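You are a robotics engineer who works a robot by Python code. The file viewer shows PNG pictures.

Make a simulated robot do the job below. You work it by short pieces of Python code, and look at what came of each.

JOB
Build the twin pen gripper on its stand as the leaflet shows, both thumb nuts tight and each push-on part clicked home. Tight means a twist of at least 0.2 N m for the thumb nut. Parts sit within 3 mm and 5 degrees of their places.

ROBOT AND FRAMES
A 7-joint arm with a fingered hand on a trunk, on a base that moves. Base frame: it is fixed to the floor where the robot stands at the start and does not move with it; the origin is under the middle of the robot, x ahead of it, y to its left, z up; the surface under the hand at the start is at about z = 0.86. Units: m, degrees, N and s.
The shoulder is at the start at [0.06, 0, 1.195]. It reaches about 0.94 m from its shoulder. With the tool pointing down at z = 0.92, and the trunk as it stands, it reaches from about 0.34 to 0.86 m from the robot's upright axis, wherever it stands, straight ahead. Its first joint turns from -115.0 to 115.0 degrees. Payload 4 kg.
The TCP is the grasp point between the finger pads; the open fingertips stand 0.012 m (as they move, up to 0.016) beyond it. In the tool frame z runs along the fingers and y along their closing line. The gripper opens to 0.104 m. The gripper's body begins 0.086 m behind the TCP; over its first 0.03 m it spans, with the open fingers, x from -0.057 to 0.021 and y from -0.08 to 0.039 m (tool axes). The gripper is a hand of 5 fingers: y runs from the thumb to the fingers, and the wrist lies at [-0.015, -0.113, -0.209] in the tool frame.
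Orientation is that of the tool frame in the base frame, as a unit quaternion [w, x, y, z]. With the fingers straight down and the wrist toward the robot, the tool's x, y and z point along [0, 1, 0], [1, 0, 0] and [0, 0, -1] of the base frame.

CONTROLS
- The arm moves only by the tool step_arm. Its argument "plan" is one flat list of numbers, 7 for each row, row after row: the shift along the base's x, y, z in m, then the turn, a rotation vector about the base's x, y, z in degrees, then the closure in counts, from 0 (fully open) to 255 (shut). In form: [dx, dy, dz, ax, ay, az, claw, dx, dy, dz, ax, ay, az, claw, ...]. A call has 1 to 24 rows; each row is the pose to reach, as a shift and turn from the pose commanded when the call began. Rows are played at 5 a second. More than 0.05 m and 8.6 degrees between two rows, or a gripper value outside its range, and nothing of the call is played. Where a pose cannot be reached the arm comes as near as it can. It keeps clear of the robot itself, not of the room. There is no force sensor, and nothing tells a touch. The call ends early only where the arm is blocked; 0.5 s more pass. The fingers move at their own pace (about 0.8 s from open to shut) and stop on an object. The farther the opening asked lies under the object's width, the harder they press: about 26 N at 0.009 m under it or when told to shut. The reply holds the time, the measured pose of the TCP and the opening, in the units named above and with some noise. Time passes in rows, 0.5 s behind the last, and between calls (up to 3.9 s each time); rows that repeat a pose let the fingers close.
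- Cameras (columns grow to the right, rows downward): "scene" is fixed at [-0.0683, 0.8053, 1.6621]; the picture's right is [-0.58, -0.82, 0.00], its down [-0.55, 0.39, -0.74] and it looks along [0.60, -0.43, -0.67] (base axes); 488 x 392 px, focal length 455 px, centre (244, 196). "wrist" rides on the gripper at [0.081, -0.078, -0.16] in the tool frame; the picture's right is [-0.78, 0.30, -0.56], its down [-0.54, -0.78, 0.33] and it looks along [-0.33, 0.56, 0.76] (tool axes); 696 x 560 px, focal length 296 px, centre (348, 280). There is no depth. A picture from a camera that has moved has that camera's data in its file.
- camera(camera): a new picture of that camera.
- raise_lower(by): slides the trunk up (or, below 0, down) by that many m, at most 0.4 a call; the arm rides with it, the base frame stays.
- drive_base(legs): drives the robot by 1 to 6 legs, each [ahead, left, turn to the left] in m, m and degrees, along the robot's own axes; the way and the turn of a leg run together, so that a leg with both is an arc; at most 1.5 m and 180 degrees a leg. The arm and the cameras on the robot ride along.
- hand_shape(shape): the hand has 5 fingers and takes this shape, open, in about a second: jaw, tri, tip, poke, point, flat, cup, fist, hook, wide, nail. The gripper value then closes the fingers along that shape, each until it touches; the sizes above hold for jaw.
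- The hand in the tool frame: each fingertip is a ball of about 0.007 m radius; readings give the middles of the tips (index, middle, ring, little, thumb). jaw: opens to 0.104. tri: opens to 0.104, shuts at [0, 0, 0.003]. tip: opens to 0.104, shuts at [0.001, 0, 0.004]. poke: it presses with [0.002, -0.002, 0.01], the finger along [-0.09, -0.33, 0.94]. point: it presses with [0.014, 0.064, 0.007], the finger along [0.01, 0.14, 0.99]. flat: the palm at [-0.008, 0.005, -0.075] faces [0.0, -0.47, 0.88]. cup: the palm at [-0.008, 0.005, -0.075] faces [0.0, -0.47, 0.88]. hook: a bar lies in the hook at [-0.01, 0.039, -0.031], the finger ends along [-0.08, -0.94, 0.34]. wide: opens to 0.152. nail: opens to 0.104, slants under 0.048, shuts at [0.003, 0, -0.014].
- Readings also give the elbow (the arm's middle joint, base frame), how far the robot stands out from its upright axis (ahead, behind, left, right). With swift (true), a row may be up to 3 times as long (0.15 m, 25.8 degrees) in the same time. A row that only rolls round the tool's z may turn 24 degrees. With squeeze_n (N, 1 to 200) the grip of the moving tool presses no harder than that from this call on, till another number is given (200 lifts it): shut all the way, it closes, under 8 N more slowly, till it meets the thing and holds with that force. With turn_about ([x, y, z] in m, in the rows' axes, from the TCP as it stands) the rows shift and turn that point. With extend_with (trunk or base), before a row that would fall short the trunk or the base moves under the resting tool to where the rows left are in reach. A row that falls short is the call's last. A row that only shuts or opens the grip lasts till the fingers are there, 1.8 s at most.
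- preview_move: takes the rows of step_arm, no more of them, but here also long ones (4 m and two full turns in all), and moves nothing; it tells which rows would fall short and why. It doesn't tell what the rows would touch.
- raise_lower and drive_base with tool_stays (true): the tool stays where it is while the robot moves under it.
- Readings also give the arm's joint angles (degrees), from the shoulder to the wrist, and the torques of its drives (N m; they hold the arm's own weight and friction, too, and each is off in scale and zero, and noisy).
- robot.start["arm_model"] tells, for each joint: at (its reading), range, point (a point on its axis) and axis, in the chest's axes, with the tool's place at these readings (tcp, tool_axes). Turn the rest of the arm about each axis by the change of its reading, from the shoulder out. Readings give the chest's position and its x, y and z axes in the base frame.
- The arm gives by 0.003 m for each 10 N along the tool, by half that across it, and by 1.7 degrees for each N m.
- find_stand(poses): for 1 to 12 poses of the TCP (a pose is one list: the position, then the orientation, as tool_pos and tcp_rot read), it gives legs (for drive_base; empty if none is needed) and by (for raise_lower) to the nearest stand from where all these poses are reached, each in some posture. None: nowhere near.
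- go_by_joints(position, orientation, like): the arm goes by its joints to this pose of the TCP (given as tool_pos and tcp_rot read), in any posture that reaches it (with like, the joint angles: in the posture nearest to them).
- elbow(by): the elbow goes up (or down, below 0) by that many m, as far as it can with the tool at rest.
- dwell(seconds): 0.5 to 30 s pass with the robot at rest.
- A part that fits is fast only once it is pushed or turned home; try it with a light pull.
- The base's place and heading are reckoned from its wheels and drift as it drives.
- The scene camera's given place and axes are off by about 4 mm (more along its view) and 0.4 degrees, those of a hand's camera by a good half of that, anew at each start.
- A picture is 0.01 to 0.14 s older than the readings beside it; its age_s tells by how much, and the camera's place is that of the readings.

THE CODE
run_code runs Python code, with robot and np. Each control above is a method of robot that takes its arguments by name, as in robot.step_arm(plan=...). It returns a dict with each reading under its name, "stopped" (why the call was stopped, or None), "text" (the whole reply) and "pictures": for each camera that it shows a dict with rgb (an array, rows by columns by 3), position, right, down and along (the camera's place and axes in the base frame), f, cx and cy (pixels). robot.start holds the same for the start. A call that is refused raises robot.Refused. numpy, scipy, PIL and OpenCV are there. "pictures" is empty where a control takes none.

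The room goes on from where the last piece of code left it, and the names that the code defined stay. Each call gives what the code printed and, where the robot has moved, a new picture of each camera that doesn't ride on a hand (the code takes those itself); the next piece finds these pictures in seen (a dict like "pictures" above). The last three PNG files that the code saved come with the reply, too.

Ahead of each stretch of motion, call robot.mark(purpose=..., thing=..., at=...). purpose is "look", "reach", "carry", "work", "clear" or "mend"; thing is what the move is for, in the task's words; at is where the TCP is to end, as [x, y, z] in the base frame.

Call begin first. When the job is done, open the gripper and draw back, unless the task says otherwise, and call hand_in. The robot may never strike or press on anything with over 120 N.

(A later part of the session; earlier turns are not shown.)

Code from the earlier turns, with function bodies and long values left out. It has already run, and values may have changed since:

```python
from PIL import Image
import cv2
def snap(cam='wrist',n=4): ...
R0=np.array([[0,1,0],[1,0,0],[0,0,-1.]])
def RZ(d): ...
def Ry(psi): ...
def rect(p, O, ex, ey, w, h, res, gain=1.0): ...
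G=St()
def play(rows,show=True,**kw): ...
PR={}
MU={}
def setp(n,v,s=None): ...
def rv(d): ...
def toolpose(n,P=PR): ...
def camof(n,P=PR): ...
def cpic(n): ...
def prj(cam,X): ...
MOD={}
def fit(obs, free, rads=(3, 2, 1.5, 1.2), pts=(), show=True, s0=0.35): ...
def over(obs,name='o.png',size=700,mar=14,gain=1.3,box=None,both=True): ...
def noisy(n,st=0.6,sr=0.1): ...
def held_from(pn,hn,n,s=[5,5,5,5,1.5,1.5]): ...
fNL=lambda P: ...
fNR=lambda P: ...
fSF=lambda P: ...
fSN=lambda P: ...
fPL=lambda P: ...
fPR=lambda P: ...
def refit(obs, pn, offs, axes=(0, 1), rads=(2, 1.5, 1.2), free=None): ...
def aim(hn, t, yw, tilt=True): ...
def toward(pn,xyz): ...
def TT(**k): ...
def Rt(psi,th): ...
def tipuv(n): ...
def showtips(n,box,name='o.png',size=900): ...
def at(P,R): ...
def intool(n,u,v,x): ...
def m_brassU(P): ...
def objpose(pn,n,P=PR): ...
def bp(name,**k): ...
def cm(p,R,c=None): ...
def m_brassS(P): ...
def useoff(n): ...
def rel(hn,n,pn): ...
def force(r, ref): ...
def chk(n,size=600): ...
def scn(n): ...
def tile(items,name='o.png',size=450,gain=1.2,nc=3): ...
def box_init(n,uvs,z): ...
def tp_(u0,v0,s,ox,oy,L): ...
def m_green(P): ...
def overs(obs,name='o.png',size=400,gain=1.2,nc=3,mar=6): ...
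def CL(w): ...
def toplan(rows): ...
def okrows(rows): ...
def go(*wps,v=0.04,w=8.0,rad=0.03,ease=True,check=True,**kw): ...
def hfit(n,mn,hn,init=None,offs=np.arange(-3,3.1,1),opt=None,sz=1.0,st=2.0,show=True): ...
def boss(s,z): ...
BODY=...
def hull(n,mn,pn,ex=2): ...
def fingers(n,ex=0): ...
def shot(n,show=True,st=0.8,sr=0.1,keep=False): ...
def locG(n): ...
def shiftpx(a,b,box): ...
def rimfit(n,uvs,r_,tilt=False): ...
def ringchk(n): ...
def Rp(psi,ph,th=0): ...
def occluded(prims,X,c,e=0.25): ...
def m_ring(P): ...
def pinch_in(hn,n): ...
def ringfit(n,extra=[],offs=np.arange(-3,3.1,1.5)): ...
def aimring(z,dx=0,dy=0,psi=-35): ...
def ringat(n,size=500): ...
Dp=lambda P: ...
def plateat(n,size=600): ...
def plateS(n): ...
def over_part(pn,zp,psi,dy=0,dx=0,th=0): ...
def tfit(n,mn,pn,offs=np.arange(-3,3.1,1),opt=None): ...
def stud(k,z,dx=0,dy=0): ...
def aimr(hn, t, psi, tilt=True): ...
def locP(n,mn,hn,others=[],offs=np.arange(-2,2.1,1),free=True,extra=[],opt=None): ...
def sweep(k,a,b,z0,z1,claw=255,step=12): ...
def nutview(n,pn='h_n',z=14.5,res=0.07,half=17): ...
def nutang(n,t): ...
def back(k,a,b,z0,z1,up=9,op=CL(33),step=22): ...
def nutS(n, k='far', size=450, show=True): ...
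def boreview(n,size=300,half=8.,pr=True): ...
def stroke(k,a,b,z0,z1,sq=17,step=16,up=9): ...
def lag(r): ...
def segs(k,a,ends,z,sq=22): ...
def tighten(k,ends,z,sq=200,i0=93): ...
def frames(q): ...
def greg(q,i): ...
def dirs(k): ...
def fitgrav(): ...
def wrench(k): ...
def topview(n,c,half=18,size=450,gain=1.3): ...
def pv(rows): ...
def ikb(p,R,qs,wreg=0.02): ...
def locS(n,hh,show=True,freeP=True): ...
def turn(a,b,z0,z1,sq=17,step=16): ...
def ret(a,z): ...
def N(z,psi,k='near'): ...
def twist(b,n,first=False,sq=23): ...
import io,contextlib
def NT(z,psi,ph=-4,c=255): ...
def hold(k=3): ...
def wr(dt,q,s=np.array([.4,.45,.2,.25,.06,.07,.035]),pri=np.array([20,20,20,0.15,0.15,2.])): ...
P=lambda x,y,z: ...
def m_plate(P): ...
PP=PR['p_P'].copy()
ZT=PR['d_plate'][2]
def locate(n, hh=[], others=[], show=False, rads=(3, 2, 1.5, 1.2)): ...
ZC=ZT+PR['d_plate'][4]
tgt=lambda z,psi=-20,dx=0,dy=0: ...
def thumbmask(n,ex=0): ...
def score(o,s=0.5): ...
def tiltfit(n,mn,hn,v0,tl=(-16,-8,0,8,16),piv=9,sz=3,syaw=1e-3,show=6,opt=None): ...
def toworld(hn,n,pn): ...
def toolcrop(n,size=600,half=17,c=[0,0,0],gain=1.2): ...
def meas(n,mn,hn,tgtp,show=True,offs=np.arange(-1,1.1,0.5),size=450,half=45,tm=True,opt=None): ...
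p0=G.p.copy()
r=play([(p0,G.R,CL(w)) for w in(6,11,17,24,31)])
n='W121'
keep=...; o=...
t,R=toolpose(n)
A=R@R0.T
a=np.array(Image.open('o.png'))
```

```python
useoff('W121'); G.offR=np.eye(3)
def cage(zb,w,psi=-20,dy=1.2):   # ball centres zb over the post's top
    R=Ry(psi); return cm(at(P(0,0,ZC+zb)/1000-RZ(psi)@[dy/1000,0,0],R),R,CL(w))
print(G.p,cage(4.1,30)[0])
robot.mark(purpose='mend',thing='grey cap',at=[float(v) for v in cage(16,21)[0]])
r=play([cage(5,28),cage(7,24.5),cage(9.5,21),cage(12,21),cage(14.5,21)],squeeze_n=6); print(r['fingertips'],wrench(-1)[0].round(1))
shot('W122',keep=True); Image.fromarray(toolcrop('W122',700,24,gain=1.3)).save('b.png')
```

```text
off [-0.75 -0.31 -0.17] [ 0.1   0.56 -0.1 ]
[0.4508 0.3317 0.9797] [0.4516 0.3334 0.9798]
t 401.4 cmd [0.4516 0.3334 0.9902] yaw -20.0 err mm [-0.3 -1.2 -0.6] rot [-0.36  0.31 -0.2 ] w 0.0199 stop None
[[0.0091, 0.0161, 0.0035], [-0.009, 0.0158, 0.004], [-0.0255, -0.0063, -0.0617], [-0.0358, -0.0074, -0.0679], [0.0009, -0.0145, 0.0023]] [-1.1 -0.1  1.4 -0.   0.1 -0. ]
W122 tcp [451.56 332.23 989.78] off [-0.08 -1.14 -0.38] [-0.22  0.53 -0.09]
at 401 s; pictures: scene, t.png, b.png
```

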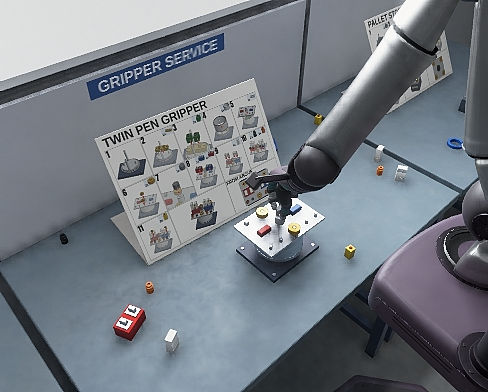

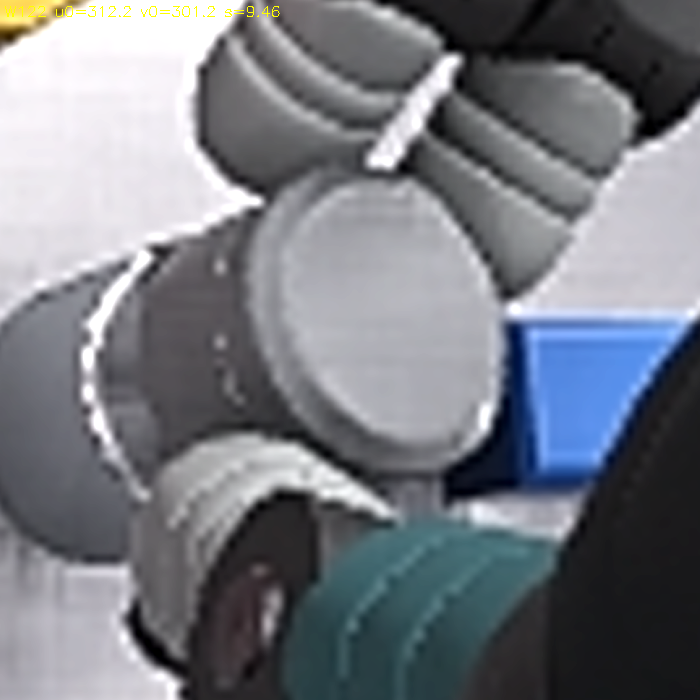

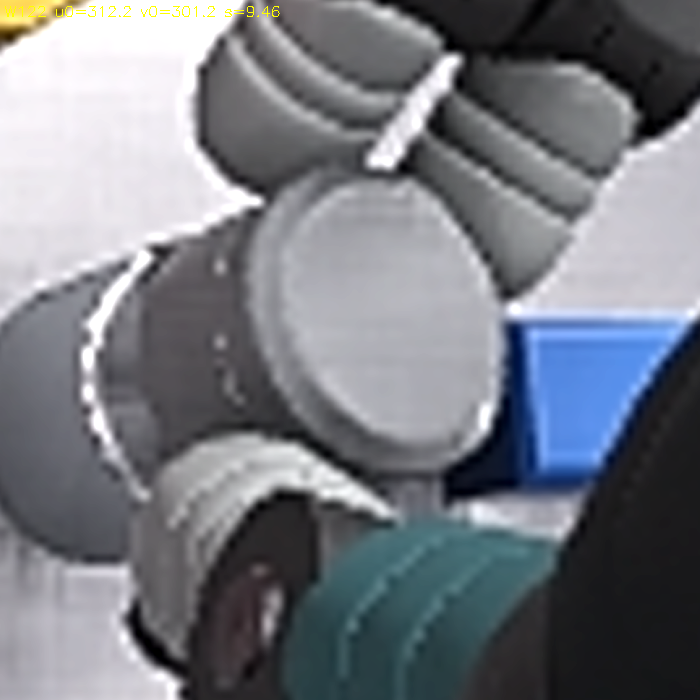

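```python
n='W122'; fingers(n); locate(n,[[(330,310),(370,310),(370,352),(330,352)]],show=True); useoff(n); thumbmask(n)
def circum(r):
    F=np.array(r['fingertips'])[[0,1,4]][:,[1,0]]*1000; A_=2*(F[1:]-F[0]); b=(F[1:]**2).sum(1)-(F[0]**2).sum(); c=np.linalg.solve(A_,b); return c.round(2),round(float(np.linalg.norm(F[0]-c)),2)
print('circum',circum(G.r))
t,R=toolpose(n); A=R@R0.T; print('post top in hand',A.T@(P(0,0,ZC)-t))
for z in(-13,-11.5,-10,-8.5):
    setp('h_t',[1.5-0.48*(z+10),0.53*(z+10),z,0,0,0],[5,5,0.02,1e-3,5,5]); o=(n,'cap','h_t')
    with contextlib.redirect_stdout(io.StringIO()): refit([o],'h_t',np.arange(-3,3.1,0.5),rads=(2,1.5,1.2,1))
    print(z,round(score(o),1),PR['h_t'].round(1)); rel('h_t',n,'p_P')
```

```text
e_W122 [-0.34  0.31 -0.33  0.   -0.05  0.05] +- [0.06 0.06 0.13 0.09 0.08 0.04]
[('W122', 'plate', 457, 0.2), ('W122', 'nut', 86, 0.31), ('W122', 'nut', 86, 0.41)]
off [-0.42 -0.83 -0.7 ] [-0.21  0.48 -0.04]
circum (array([2.06, 0.28]), 16.58)
post top in hand [  0.8252   0.4861 -17.462 ]
-13 61.1 [  2.   -0.8 -13.    0.   -0.6   3. ]
in p_P [ 0.49 -1.62 28.94] yaw -27.4 tilt [0.6 3.4]
-11.5 59.9 [  1.1  -0.  -11.5   0.   -0.7   3.5]
in p_P [ 0.01 -0.56 30.44] yaw -27.4 tilt [0.8 4. ]
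-10 58.4 [  0.1   0.7 -10.    0.   -0.6   4.2]
in p_P [-0.45  0.57 31.94] yaw -27.4 tilt [1.2 4.5]
-8.5 56.8 [-0.9  1.6 -8.5  0.  -0.2  5. ]
in p_P [-0.93  1.77 33.44] yaw -27.4 tilt [1.9 5. ]
at 401 s; pictures: none, as the robot has not moved
```

```python
robot.mark(purpose='work',thing='grey cap',at=[float(v) for v in cage(13,21)[0]])
G.offR=np.eye(3); G.off=np.array([-0.4,-0.8,-0.3])/1000
r=play([cage(15,27,dy=1.0),cage(20,27,dy=1.0),cage(20,27,dy=1.0)[:2]+(255,)],squeeze_n=16); print(r['fingertips'],circum(r),wrench(-1)[0].round(1))
shot('W123',keep=True,show=False)
cz=lambda zb:cage(zb,0,dy=1.0)
r=play([cz(18),cz(16),cz(14),cz(12)],squeeze_n=18); print(r['fingertips'],circum(r),wrench(-1)[0].round(1))
def onpeg(n,mn,pn,X,zs,yw=0,syaw=1e-3,tm=True,mask=None,show=True,half=40,size=550,opt=None):
    # a part on its peg: x, y known, find the height
    fingers(n); setp(pn,[*P(X[0],X[1],X[2]+np.mean(zs)),PP[3]+yw,0,0],[0.25,0.25,6,syaw,0.7,0.7]); locate(n,hull(n,mn,pn,7)); useoff(n)
    if tm: thumbmask(n)
    o=(n,mn,pn,opt or {}); z0=PR[pn][2]
    with contextlib.redirect_stdout(io.StringIO()): refit([o],pn,np.arange(zs[0],zs[1]+.1,0.5)-np.mean(zs),axes=(2,))
    with contextlib.redirect_stdout(io.StringIO()): d=rel(pn,n,'p_P')
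    print(n,'on peg',(d-X).round(2),'yaw,tilt',(PR[pn][3:]-[PP[3],0,0]).round(1),'score %.0f'%score(o),'| tcp over the seat %.2f'%(toolpose(n)[0][2]-P(*X)[2]))
    if show: over([o],size=size,box=(*prj(camof(n),objpose(pn,n)[0]+[0,0,8]),half),gain=1.2)
    return d-X
onpeg('W123','cap','p_C',np.array([0,0,ZC]),(-1,9),show=False)
shot('W124',keep=True,show=False); onpeg('W124','cap','p_C',np.array([0,0,ZC]),(-1,9))
```

```text
t 403.7 cmd [0.4515 0.3338 0.9958] yaw -20.0 err mm [ 0.7 -1.6 -0.6] rot [-0.13  0.19 -0.11] w 0.0109 stop None
[[0.0082, 0.0098, 0.0042], [-0.008, 0.0119, 0.0038], [-0.0244, -0.0058, -0.0578], [-0.037, -0.0078, -0.0646], [-0.0004, -0.0148, 0.0019]] (array([-0.65, -1.39]), 14.18) [-2.8  0.2 -1.  -0.  -0.  -0. ]
t 404.8 cmd [0.4515 0.3338 0.9878] yaw -20.0 err mm [ 2.8 -2.7  5.8] rot [-0.19 -0.13 -0.2 ] w 0.0105 stop None
[[0.0091, 0.0085, 0.0031], [-0.0089, 0.0119, 0.0036], [-0.0249, -0.0077, -0.0586], [-0.0362, -0.0068, -0.0648], [-0.0004, -0.0128, 0.0023]] (array([ 0.56, -1.72]), 13.42) [ -2.8   2.5 -15.   -0.1  -0.1  -0.1]
off [ 0.87 -1.7  -0.5 ] [-0.12  0.35 -0.04]
W123 on peg [-0.2  -0.06  1.14] yaw,tilt [ 0.  -0.2 -0.2] score 41 | tcp over the seat 23.30
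off [ 1.06 -1.51  5.62] [-0.22 -0.07 -0.08]
W124 on peg [-0.    0.08  0.16] yaw,tilt [ 0.  -0.1 -0. ] score 33 | tcp over the seat 21.42
at 405 s; pictures: scene, o.png
```

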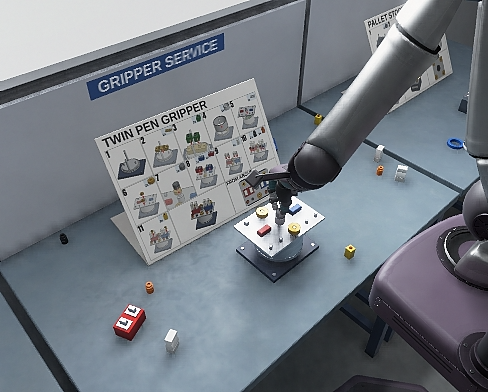

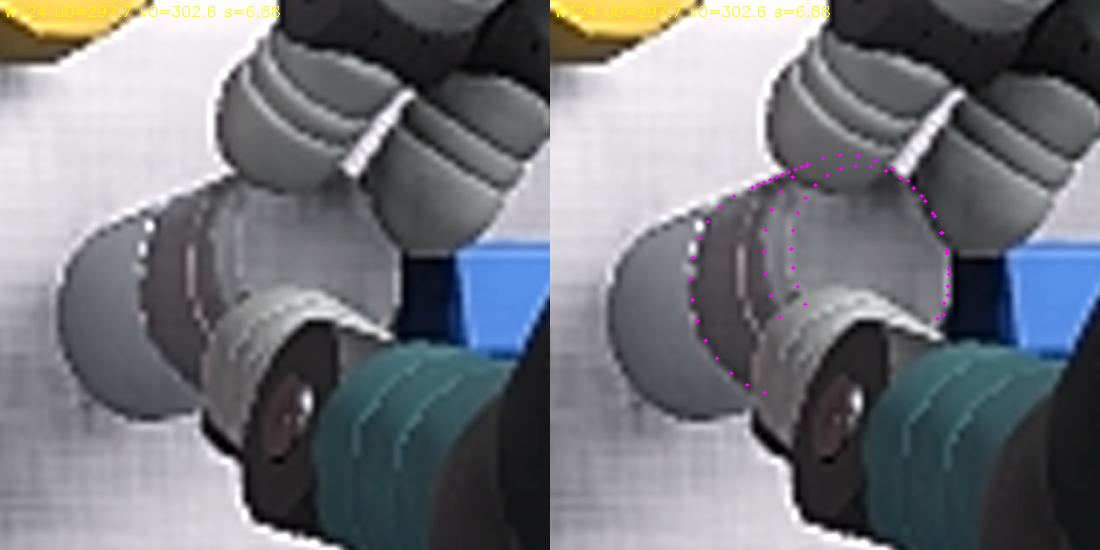

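```python
r=play([cz(9.5)],squeeze_n=18); print(r['fingertips'],circum(r),wrench(-1)[0].round(1))
shot('W125',keep=True,show=False); onpeg('W125','cap','p_C',np.array([0,0,ZC]),(-1,4),show=False)
G.offR=np.eye(3); G.off=np.array([0.0,-1.0,0.0])/1000
r=play([cz(16),cage(17,29,dy=0.5),cage(12,29,dy=0.5),cage(11.8,0,dy=0.5)],squeeze_n=13); print(r['fingertips'],circum(r),wrench(-1)[0].round(1))
shot('W126',keep=True,show=False); onpeg('W126','cap','p_C',np.array([0,0,ZC]),(-1,4),show=False)
r=play([(G.p+[0,0,0.0015],G.R,255),(G.p+[0,0,0.003],G.R,255)]); print(r['fingertips'],circum(r),wrench(-1)[0].round(1))
shot('W127',keep=True,show=False); onpeg('W127','cap','p_C',np.array([0,0,ZC]),(-1,6))
```

```text
t 405.7 cmd [0.45   0.3345 0.9794] yaw -19.9 err mm [ 2.8 -2.7 13. ] rot [-0.11 -0.41 -0.44] w 0.0129 stop None
[[0.0083, 0.0099, 0.0037], [-0.0089, 0.0119, 0.0036], [-0.0249, -0.0077, -0.0586], [-0.0362, -0.0068, -0.0648], [-0.0004, -0.0128, 0.0023]] (array([ 0.64, -1.49]), 13.48) [ -3.8   2.4 -32.4   0.   -0.    0. ]
off [ 2.37 -1.91 12.32] [ 0.05 -0.29 -0.35]
W125 on peg [ 0.03  0.02 -0.12] yaw,tilt [ 0. -0.  0.] score 35 | tcp over the seat 19.70
t 408.1 cmd [0.4515 0.3338 0.9873] yaw -20.0 err mm [ 0.2 -0.2  0.6] rot [ 0.02  0.57 -0.2 ] w 0.0151 stop None
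[[0.0091, 0.015, 0.0042], [-0.0085, 0.0146, 0.0033], [-0.0254, -0.0065, -0.0613], [-0.0362, -0.0089, -0.0666], [-0.0006, -0.0154, 0.0034]] (array([0.96, 0.61]), 16.41) [-1.4 -0.5  1.3  0.  -0.1 -0. ]
off [-0.56 -0.74 -0.18] [ 0.1   0.71 -0.14]
W126 on peg [-0.02  0.04  0.09] yaw,tilt [ 0.  -0.3 -0.1] score 55 | tcp over the seat 15.12
t 409.2 cmd [0.4515 0.3338 0.9903] yaw -20.0 err mm [-0.8 -1.7 -1.9] rot [ 0.02  0.57 -0.2 ] w 0.0144 stop None
[[0.0091, 0.015, 0.0042], [-0.0085, 0.0146, 0.0033], [-0.0249, -0.0055, -0.0651], [-0.0366, -0.0064, -0.0708], [0.0009, -0.0138, 0.0031]] (array([1.85, 0.59]), 15.66) [-1.1 -2.2  4.9  0.  -0.1 -0. ]
off [-0.66 -0.77 -2.27] [ 0.16  0.71 -0.14]
W127 on peg [-0.01 -0.02  0.03] yaw,tilt [ 0.  -0.2  0. ] score 46 | tcp over the seat 16.03
at 409 s; pictures: scene, o.png
```

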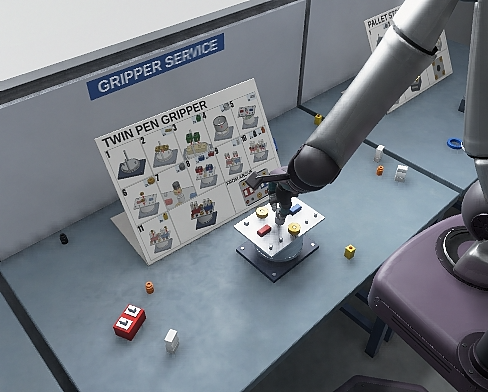

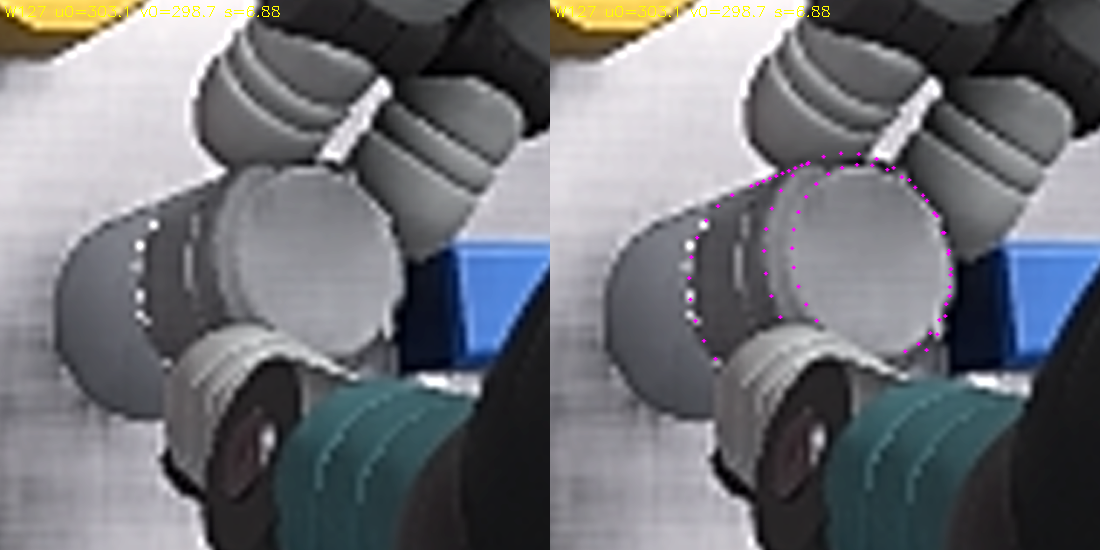

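```python
setp('p_C',[*P(0,0,ZC),0,0,0],[.2,.2,.2,1e-3,.2,.2]); FIXED=[('nut','p_NF'),('nut','p_NN'),('cap','p_C')]
def views(X,dmax=500,nmin=0,mar=25):
    vs=[]
    for n in G.pics:
        if n[0]!='W' or not n[1:].isdigit() or int(n[1:])<nmin: continue
        try: cam=camof(n)
        except Exception as e: continue
        X=np.array(X,float); dd=(X-cam[0])@cam[1][:,2]
        if dd<50 or dd>dmax: continue
        u=prj(cam,X)
        if mar<u[0]<696-mar and mar<u[1]<560-mar and cv2.pointPolygonTest(BODY.astype(np.float32),(float(u[0]),float(u[1])),False)<0 and ('mask' not in G.pics[n] or not G.pics[n]['mask'][int(u[1]),int(u[0])]): vs.append((n,round(dd)))
    return sorted(vs,key=lambda v:v[1])
vr=views([465,698,880],600); vb=views([762,108,880],600); print(vr,vb)
tile([(n,[465,698,880],55) for n,_ in vr[:8]]+[('S21',[465,698,880],55)]+[(n,[762,108,880],55) for n,_ in vb[:6]],size=300,nc=5,name='a.png')
```

```text
[('W13', 140), ('W9', 153), ('W7', 189), ('W2', 273), ('W104', 405), ('W108', 412), ('W86', 445), ('W33', 460), ('W34', 463), ('W32', 465), ('W30', 468), ('W31', 469), ('W84', 478), ('W85', 478), ('W82', 479), ('W81', 480), ('W80', 483), ('W79', 489), ('W29', 534), ('W28', 557)] [('W99', 121), ('W98', 142), ('W100', 143), ('W36', 215), ('W29', 222), ('W28', 245), ('W35', 245), ('W57', 246), ('W61', 247), ('W64', 253), ('W62', 259), ('W63', 259), ('W58', 260), ('W59', 260), ('W60', 260), ('W56', 272), ('W49', 295), ('W48', 299), ('W53', 300), ('W50', 301), ('W51', 301), ('W54', 305), ('W55', 307), ('W52', 321), ('W47', 330), ('W67', 331), ('W66', 350), ('W97', 354), ('W96', 411), ('W65', 416), ('W44', 417), ('W46', 418), ('W45', 420), ('W43', 425), ('W42', 440), ('W41', 441), ('W39', 442), ('W40', 442), ('W38', 443), ('W37', 445), ('W94', 466), ('W95',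 472), ('W8', 474), ('W9', 484), ('W93', 492), ('W121', 509), ('W120', 510), ('W126', 512), ('W127', 513), ('W122', 515), ('W119', 516), ('W7', 517), ('W118', 517), ('W125', 518), ('W117', 519), ('W123', 519), ('W124', 519), ('W0', 579)]
at 409 s; pictures: a.png
```

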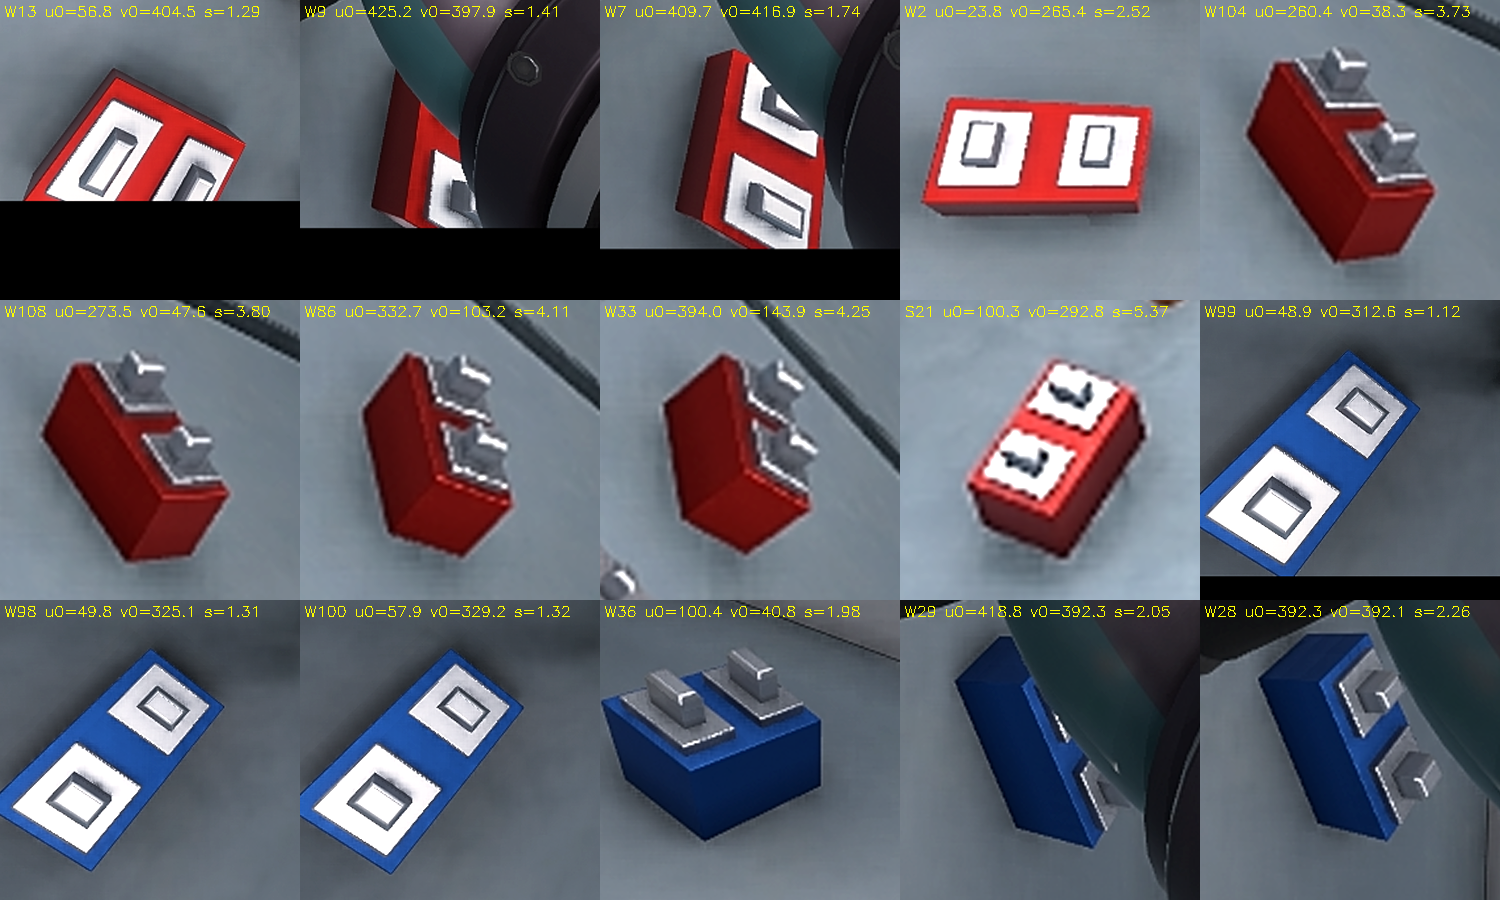

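```python
for z in(884,888,892): box_init('W98',[(165,363.5),(220.5,406.5),(120.5,531.5),(40.5,482)],z)
def m_blk(P):
    W,L,H,py,pw,pl,ph,a,b,h,a2,b2,h2=P['d_blk']
    return [('box',0,0,0,H,W,L,dict(n=2))]+[('box',0,s*py,H,H+ph,pw,pl) for s in(1,-1)]+[('box',0,s*py,H+ph,H+ph+h,a,b,dict(n=.5)) for s in(1,-1)]+[('rect',0,s*py,H+ph+h2,a2,b2,dict(n=.4)) for s in(1,-1)]
MOD['blk']=m_blk
v=box_init('W98',[(165,363.5),(220.5,406.5),(120.5,531.5),(40.5,482)],888)
setp('d_blk',[32,60,28,16,26,20,3,13,8,8.5,10.5,5.5,10],[2,3,3,2,2,2,1,1.5,1.5,1.5,1.5,1.5,1.5]); setp('p_blue',v,[5,5,5])
ob=[(n,'blk','p_blue') for n in('W98','W99','W36','W28')]; overs(ob,size=380,nc=4)
```

```text
[762.2 116.4 884. ] 36.15756931265548 56.66088383970964 -118.0004317230046
[762.5 116.6 888. ] 35.348780457611156 55.393467577010775 -118.0004317230046
[762.7 116.8 892. ] 34.539991602566836 54.126051314312015 -118.0004317230046
[762.5 116.6 888. ] 35.348780457611156 55.393467577010775 -118.0004317230046
at 409 s; pictures: o.png
```

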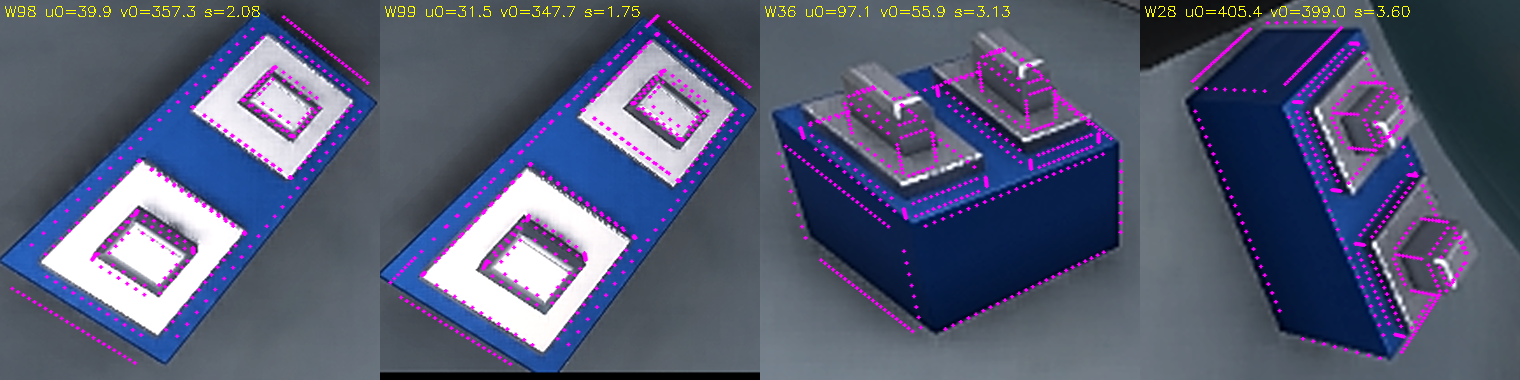

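```python
setp('d_blk',[35,55,30,15,27,18,3,13,7,8.5,10.5,4.5,10],[2,3,3,2,2,2,1,1.5,1.5,1.5,1.5,1.5,1.5])
es=['e_'+o[0] for o in ob]
for e in es:
    if e not in PR: noisy(e[2:],0.8,0.1)
fit([o+({'only':[0]},) for o in ob],['p_blue','d_blk'],rads=(6,4,3),show=False)
fit([o+({'only':[0,1,2]},) for o in ob],['p_blue','d_blk'],rads=(4,3,2),show=False)
fit(ob,['p_blue','d_blk']+es,rads=(3,2,1.5,1.2)); overs(ob,size=380,nc=4,name='a.png')
setp('p_red',[465,698,33],[10,10,10])
orr=[(n,'blk','p_red') for n in('W104','W108','W86','S21')]
refit([o+({'only':[0]},) for o in orr],'p_red',np.arange(-8,8.1,2),axes=(0,1,2),rads=(3,2)); fit(orr,['p_red'],rads=(2,1.5)); overs(orr,size=380,nc=4,name='b.png')
```

```text
p_blue [ 762.59  116.9  -118.23] +- [0.45 0.42 0.08]
d_blk [35.72 55.54 29.62 15.09 25.08 19.12  3.59 13.96  7.91  9.06 10.97  5.42  9.85] +- [0.1  0.13 0.11 0.04 0.07 0.06 0.07 0.07 0.05 0.11 0.11 0.08 0.12]
e_W98 [ 0.03  0.17  1.04  0.09  0.   -0.04] +- [0.46 0.42 0.44 0.09 0.09 0.08]
e_W99 [ 0.78 -0.42 -0.14  0.07 -0.02 -0.02] +- [0.46 0.43 0.38 0.09 0.09 0.08]
e_W36 [-0.32 -0.19 -0.91 -0.11 -0.    0.04] +- [0.51 0.45 0.46 0.08 0.08 0.08]
e_W28 [-0.49  0.43 -0.84 -0.04  0.01  0.03] +- [0.5  0.47 0.46 0.09 0.09 0.09]
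[('W98', 'blk', 439, 0.18), ('W99', 'blk', 419, 0.22), ('W36', 'blk', 447, 0.18), ('W28', 'blk', 450, 0.2)]
p_red [462.94 696.15  32.43] +- [0.1  0.13 0.38]
[('W104', 'blk', 142, 0.34), ('W108', 'blk', 141, 0.59), ('W86', 'blk', 141, 0.31), ('S21', 'blk', 165, 0.17)]
p_red [463.24 696.11  32.25] +- [0.08 0.09 0.29]
[('W104', 'blk', 422, 0.42), ('W108', 'blk', 447, 0.71), ('W86', 'blk', 436, 0.4), ('S21', 'blk', 503, 0.36)]
at 409 s; pictures: a.png, b.png
```

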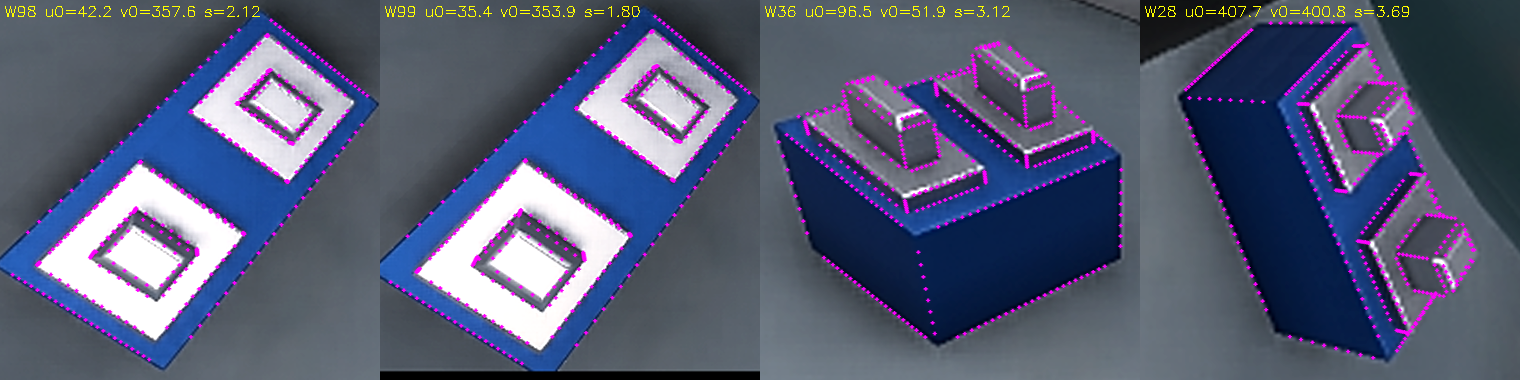

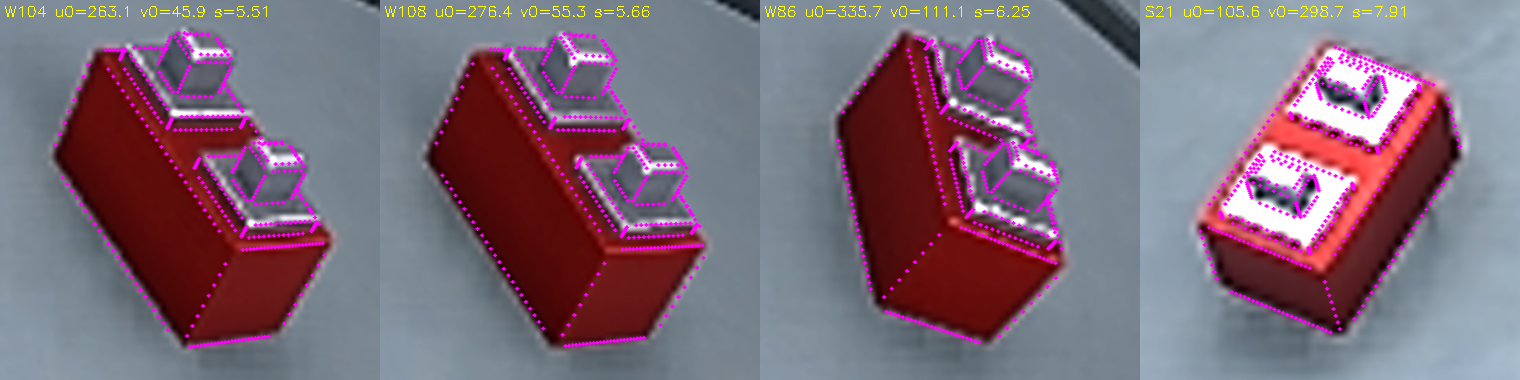

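```python
robot.mark(purpose='clear',thing='grey cap',at=[float(v) for v in G.p+[0,0,0.025]])
p0=G.p.copy(); G.off=np.array([-0.8,-1.0,0.3])/1000; G.offR=np.eye(3)
pg,Rg=over_part('p_red',21,PR['p_red'][2],0)
rows=[(p0+[0,0,-0.002],G.R,CL(32))]
r=play(rows,show=False)
robot.mark(purpose='reach',thing='red block',at=[float(v) for v in pg])
r=go((p0+[0,0,0.03],-16,CL(40)),([0.458,0.60,1.0],22,CL(52)),cm(pg+[0,0,0.06],Rg,CL(52)),cm(pg+[0,0,0.03],Rg,CL(52)),v=0.045,w=8.4,rad=0.05)
print(r['joint angles'],r['fingertips'])
shot('W128'); o=tfit('W128','blk','p_red',offs=np.arange(-4,4.1,1)); over([o],size=500)
Image.fromarray(G.pics['W128']['rgb']).resize((1044,840),Image.BICUBIC).save('b.png')
```

```text
t 412.9 cmd [0.464  0.6971 0.9139] yaw 32.2 err mm [-3.  -0.  -1.9] rot [-0.51  0.02 -0.4 ] w 0.0493 stop None
[-34.9, 60.5, 33.2, 87.0, 81.8, -35.2, -82.8] [[0.0085, 0.0327, 0.0041], [-0.0091, 0.0323, 0.0038], [-0.0245, -0.0066, -0.0559], [-0.0353, -0.0086, -0.0623], [-0.0016, -0.0335, 0.0033]]
W128 tcp [461.54 696.4  912.26] off [-2.49 -0.71 -1.63] [-0.53  0.21 -0.33]
p_t [463.85 695.51  32.48] +- [0.04 0.04 0.16]
[('W128', 'blk', 456, 0.25)]
at 413 s; pictures: scene, o.png, b.png
```

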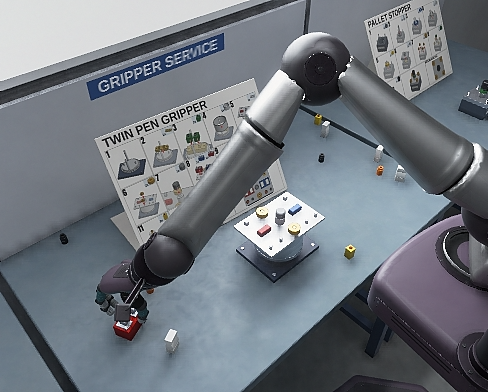

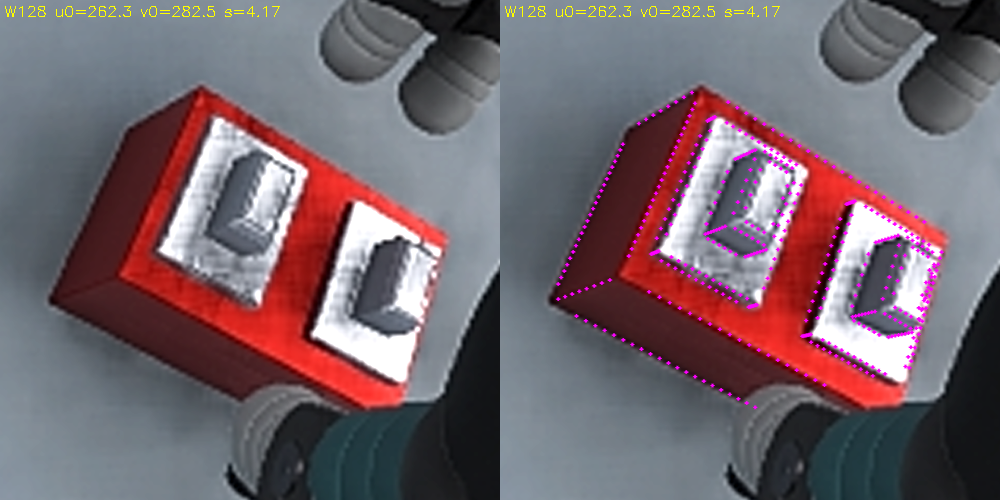

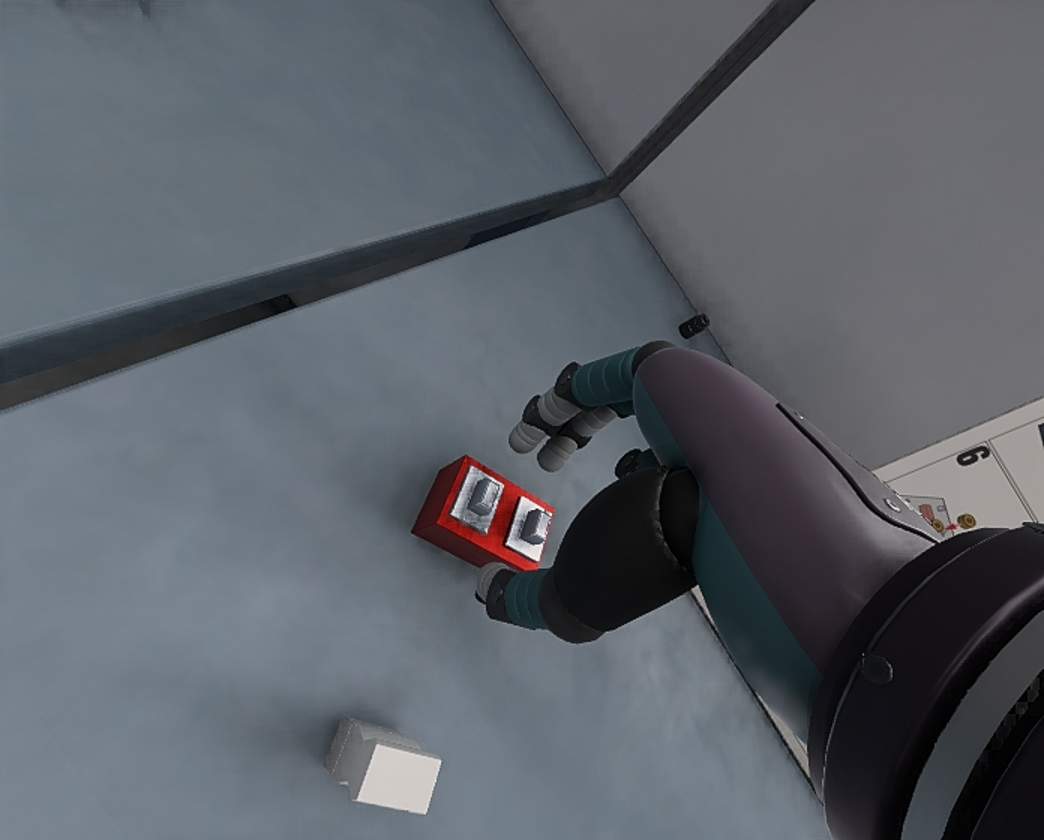

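```python
pg,Rg=over_part('p_t',21,PR['p_t'][2],0)
r=go(cm(pg,Rg,CL(48)),v=0.016)
r=play([(G.p,G.R,255)]*2,squeeze_n=17); print(r['fingertips'],wrench(-1)[0].round(1))
shot('W129'); thumbmask('W129'); o=tfit('W129','blk','p_t',offs=np.arange(-2,2.1,1)); held_from('p_t','h_b','W129',[3,3,0.7,3,1.5,1.5])
fit([('W129','blk','h_b')],['h_b'],rads=(1.5,1.2)); over([('W129','blk','h_b')],size=500)
```

```text
t 413.9 cmd [0.4663 0.6962 0.8858] yaw 32.8 err mm [-1.  -2.9 -1.2] rot [-0.36  0.44 -0.48] w 0.0478 stop None
t 415.9 cmd [0.4663 0.6962 0.8858] yaw 32.8 err mm [-0.7 -2.8 -1.3] rot [-0.26  0.38 -0.48] w 0.0283 stop None
[[0.0088, 0.0197, 0.0043], [-0.0091, 0.0208, 0.0042], [-0.0252, -0.007, -0.0639], [-0.0364, -0.0063, -0.0699], [0.0001, -0.0253, 0.0033]] [-0.5 -1.4  2.2  0.   0.1  0. ]
W129 tcp [464.46 696.16 885.95] off [-1.88 -0.06  0.13] [-0.37  0.55 -0.31]
p_t [462.7  696.94  33.32] +- [0.05 0.05 0.19]
[('W129', 'blk', 345, 0.34)]
h_b [ -0.94   1.44 -26.27   0.8   -0.35  -0.27]
h_b [ -2.     2.25 -24.79   0.81   0.03   0.38] +- [0.18 0.14 0.29 0.19 0.18 0.21]
[('W129', 'blk', 338, 0.21)]
at 416 s; pictures: scene, o.png
```

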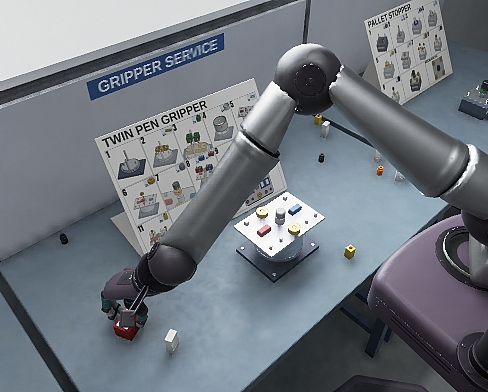

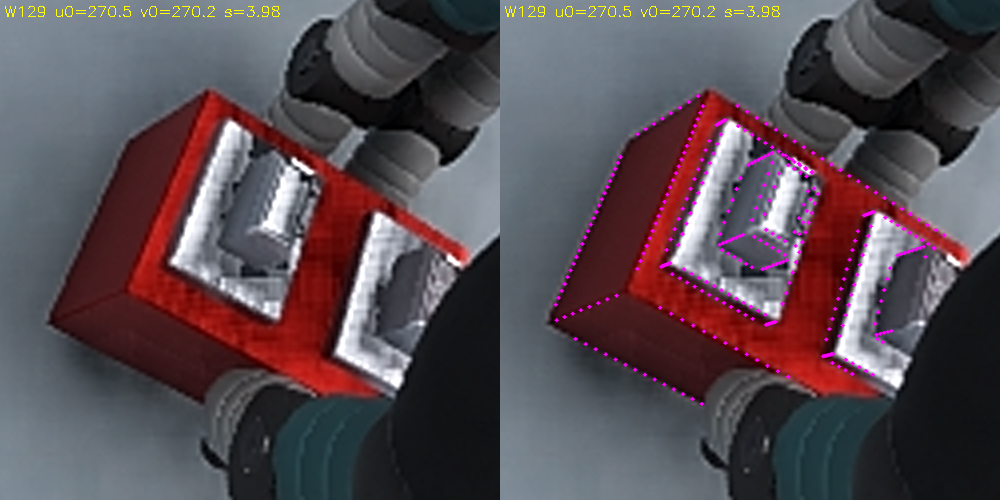

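```python
setp('h_b',[-2.1,2.3,-24.7,0.8,0,0.2],[3,3,0.6,3,2,2]); G.off=np.array([-0.5,-0.5,0.0])/1000; G.offR=np.eye(3)
def T(hn,X,z,yw=0,dx=0,dy=0): return cm(*aim(hn,P(X[0]+dx,X[1]+dy,X[2]+z),PP[3]+yw),255)
XR=np.array([0,48,ZT]); e=T('h_b',XR,15.5)
robot.mark(purpose='carry',thing='red block',at=[float(v) for v in T('h_b',XR,0)[0]])
r=go(([0.464,0.69,0.99],30,255),([0.45,0.50,1.025],14,255),(e[0]+[0,0.004,0.018],e[1],255),e,v=0.04,rad=0.05)
print(r['fingertips'],r['joint angles'])
d=meas('W130','blk','h_b','p_P',half=75,size=650,offs=np.arange(-2,2.1,1)); print(d-XR)
```

```text
t 419.2 cmd [0.4487 0.3787 0.9943] yaw 6.5 err mm [ 0.9 -0.9 -0.6] rot [-0.27  0.27 -0.23] w 0.0279 stop None
[[0.0088, 0.0197, 0.0043], [-0.0088, 0.0202, 0.0037], [-0.0253, -0.0045, -0.0663], [-0.0381, -0.0061, -0.0706], [0.0001, -0.0253, 0.0033]] [-4.5, 24.9, 30.5, 132.5, 68.2, -27.8, -52.1]
h_b [ -2.09   2.08 -24.5    0.22  -0.66  -0.06] +- [0.23 0.14 0.29 0.19 0.17 0.27]
[('W130', 'blk', 357, 0.23)]
off [ 1.29 -0.6  -0.  ] [-0.34  0.24 -0.08]
in p_P [ 1.65 47.33 22.28] yaw -0.7 tilt [-1.  0.]
F [ 0.  -0.  -0.9]
[ 1.6534 -0.671  15.6929]
at 419 s; pictures: scene, o.png
```

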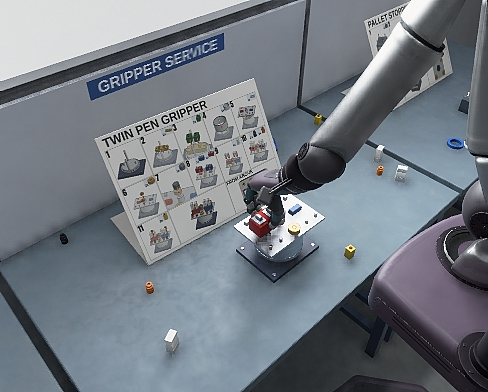

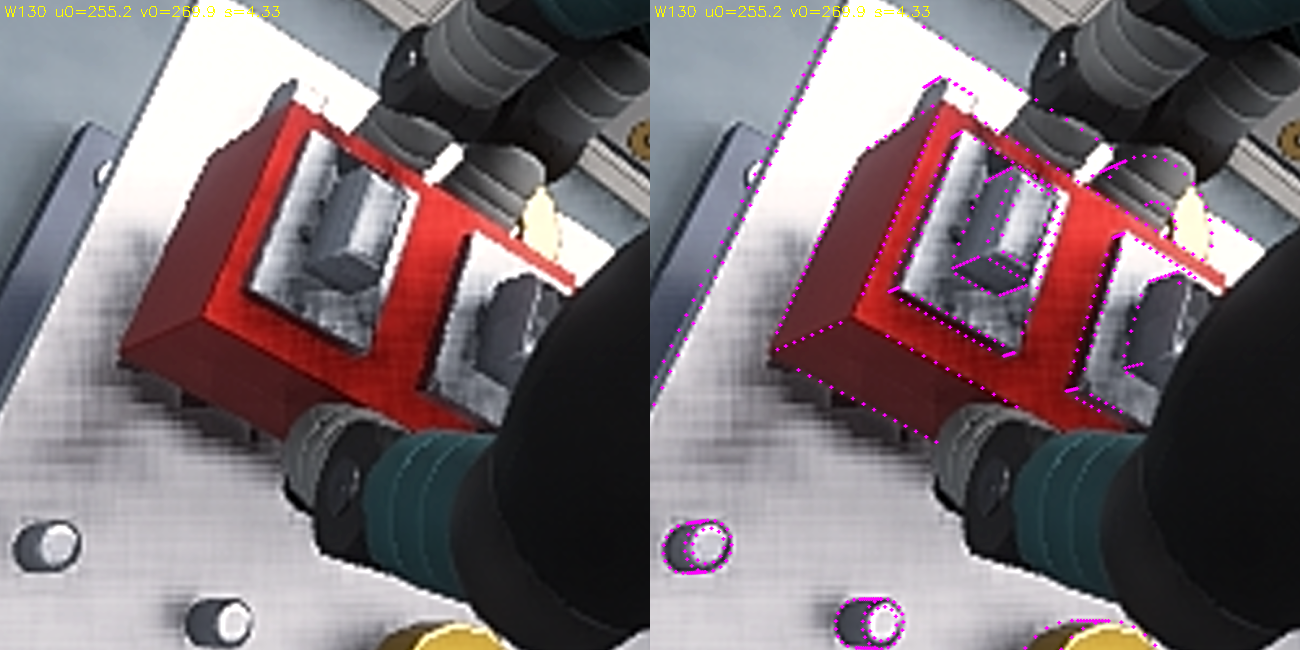

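```python
robot.mark(purpose='work',thing='red block',at=[float(v) for v in T('h_b',XR,0)[0]])
r=play([T('h_b',XR,z) for z in(14.5,13.5,11.5,9.5)]); print(r['fingertips'])
off0=G.off.copy()
d=meas('W131','blk','h_b','p_P',half=75,size=650,show=False); print(d-XR)
```

```text
t 421.1 cmd [0.447  0.3788 0.9881] yaw 7.1 err mm [ 2.1 -0.3 -0.7] rot [-0.19  0.47 -0.31] w 0.0279 stop None
[[0.0088, 0.0197, 0.0043], [-0.0088, 0.0202, 0.0037], [-0.0253, -0.0045, -0.0663], [-0.0381, -0.0061, -0.0706], [0.0001, -0.0253, 0.0033]]
h_b [ -2.16   2.06 -24.45   0.28  -0.78  -0.01] +- [0.22 0.14 0.29 0.19 0.17 0.26]
[('W131', 'blk', 353, 0.23)]
off [ 1.33 -0.61 -0.72] [-0.19  0.5  -0.11]
in p_P [-0.13 48.04 15.44] yaw 0.0 tilt [0.  0.3]
F [-1.5 -0.3  1.2]
[-0.1329  0.0416  8.8532]
at 421 s; pictures: scene
```

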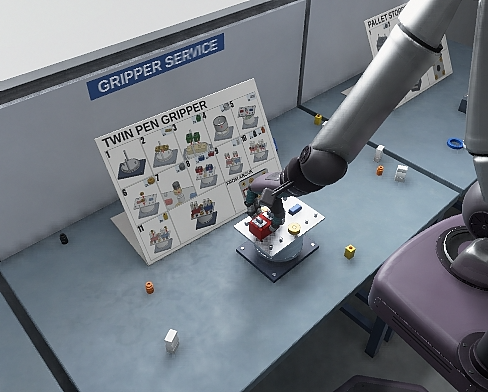

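```python
G.off[2]=-0.0003; off0=G.off.copy(); offR0=G.offR.copy()
def push(hn,X,zs,sq=None,yw=0):
    G.off=off0.copy(); G.offR=offR0.copy()
    r=play([T(hn,X,z,yw) for z in zs],**({'squeeze_n':sq} if sq else {})); print(r['fingertips'][0],r['fingertips'][1],r['fingertips'][4],'F',wrench(-1)[0][:3].round(1)); return r
push('h_b',XR,(6,3,0.5,-2,-4.5,-6.5),22)
shot('W132',keep=True,show=False); onpeg('W132','blk','p_R',XR,(-1,6),syaw=0.7,half=70,size=650)
```

```text
t 422.6 cmd [0.4471 0.3788 0.9723] yaw 7.1 err mm [ 0.7 -1.3  6.2] rot [-0.06  0.37 -0.29] w 0.0275 stop None
[0.0072, 0.0202, 0.0039] [-0.0091, 0.0207, 0.0045] [-0.001, -0.0246, 0.0027] F [ -3.3   1.1 -10.9]
off [ 0.83 -0.5   4.81] [-0.09  0.47 -0.27]
W132 on peg [ 0.02 -0.16  0.04] yaw,tilt [-0.   0.1  0.3] score 257 | tcp over the seat 23.04
at 423 s; pictures: scene, o.png
```

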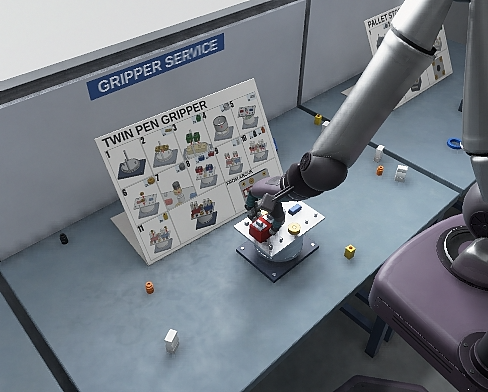

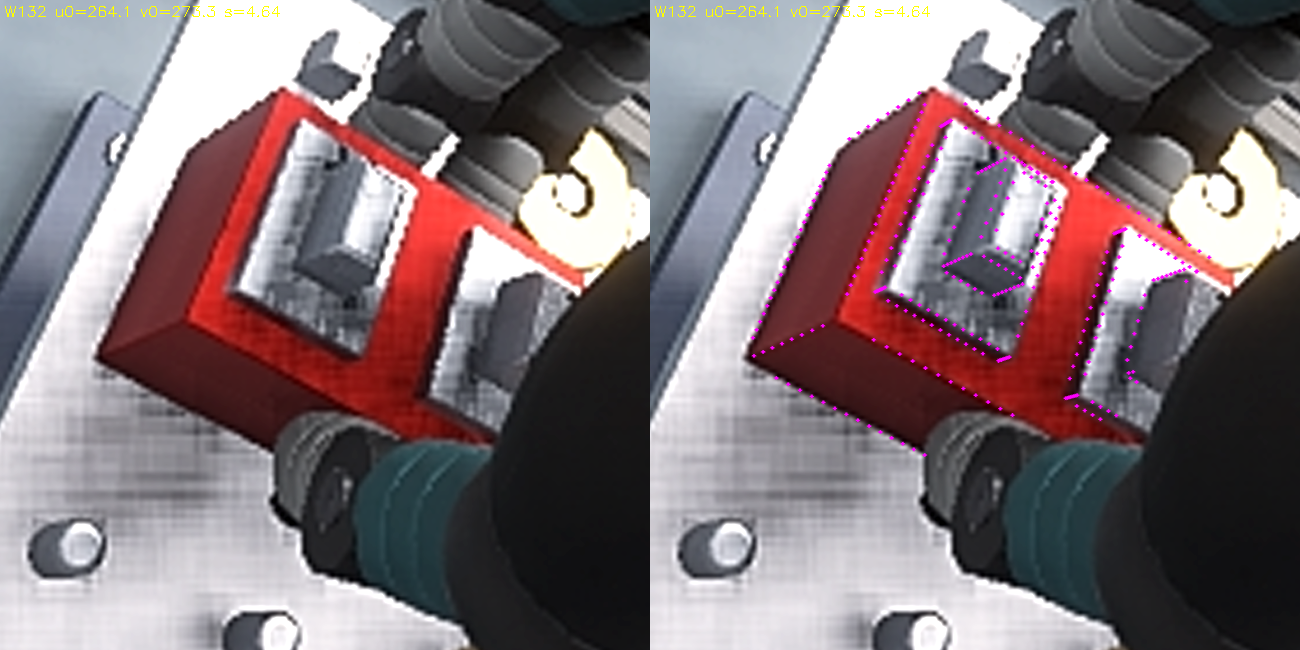

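```python
push('h_b',XR,(-9,),22)
push('h_b',XR,(-4,-1,1.2),22)
shot('W133',keep=True,show=False); onpeg('W133','blk','p_R',XR,(-1,6),syaw=0.7,half=70,size=650,show=False)
```

```text
t 423.2 cmd [0.4471 0.3788 0.9698] yaw 7.1 err mm [ 1.3 -1.3  7.4] rot [-0.05  0.21 -0.37] w 0.0278 stop None
[0.0072, 0.0202, 0.0039] [-0.0082, 0.0211, 0.0033] [-0.001, -0.0246, 0.0027] F [ -0.3   1.  -20. ]
t 424.1 cmd [0.4471 0.3788 0.98  ] yaw 7.1 err mm [ 1.2 -1.6 -0.8] rot [-0.23  0.52 -0.29] w 0.0274 stop None
[0.0073, 0.021, 0.0039] [-0.0089, 0.0217, 0.0045] [-0.001, -0.0246, 0.0027] F [-4.6 -0.1  5.6]
off [ 0.74 -0.54 -1.78] [-0.14  0.78 -0.27]
W133 on peg [ 0.01 -0.13  0.14] yaw,tilt [-0.   0.1  0.3] score 258 | tcp over the seat 24.14
at 424 s; pictures: scene
```

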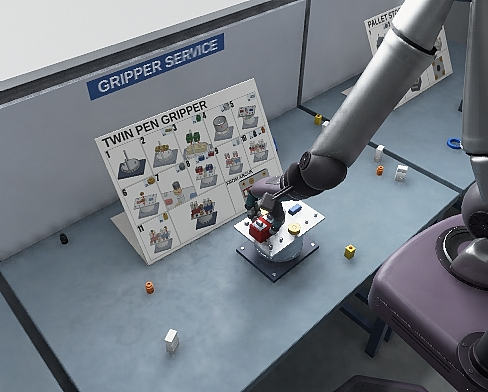

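```python
setp('p_R',[*P(*XR),PP[3],0,0],[.3,.3,.3,.4,.3,.3]); FIXED.append(('blk','p_R'))
T_=[]
for n in('W36','W28','W57','W35'):
    im=rect(cpic(n),[0.92,0.30,0.8597],[0,-1,0],[-1,0,0],0.36,0.36,0.0008,1.4)
    for y in(0.25,0.2,0.15,0.1): u=int((0.30-y)/0.0008); cv2.line(im,(u,0),(u,12),(255,0,0),1); cv2.putText(im,'%.2f'%y,(u-15,26),0,0.4,(255,255,0),1)
    for x in(0.85,0.8,0.75,0.7,0.65,0.6): v=int((0.92-x)/0.0008); cv2.line(im,(0,v),(12,v),(255,0,0),1); cv2.putText(im,'%.2f'%x,(14,v+4),0,0.4,(255,255,0),1)
    T_.append(im)
Image.fromarray(np.vstack([np.hstack(T_[:2]),np.hstack(T_[2:])])).save('a.png')
Image.fromarray(np.hstack([G.pics[n]['rgb'] for n in('W36','W28')])).save('b.png')
```

```text
at 424 s; pictures: a.png, b.png
```

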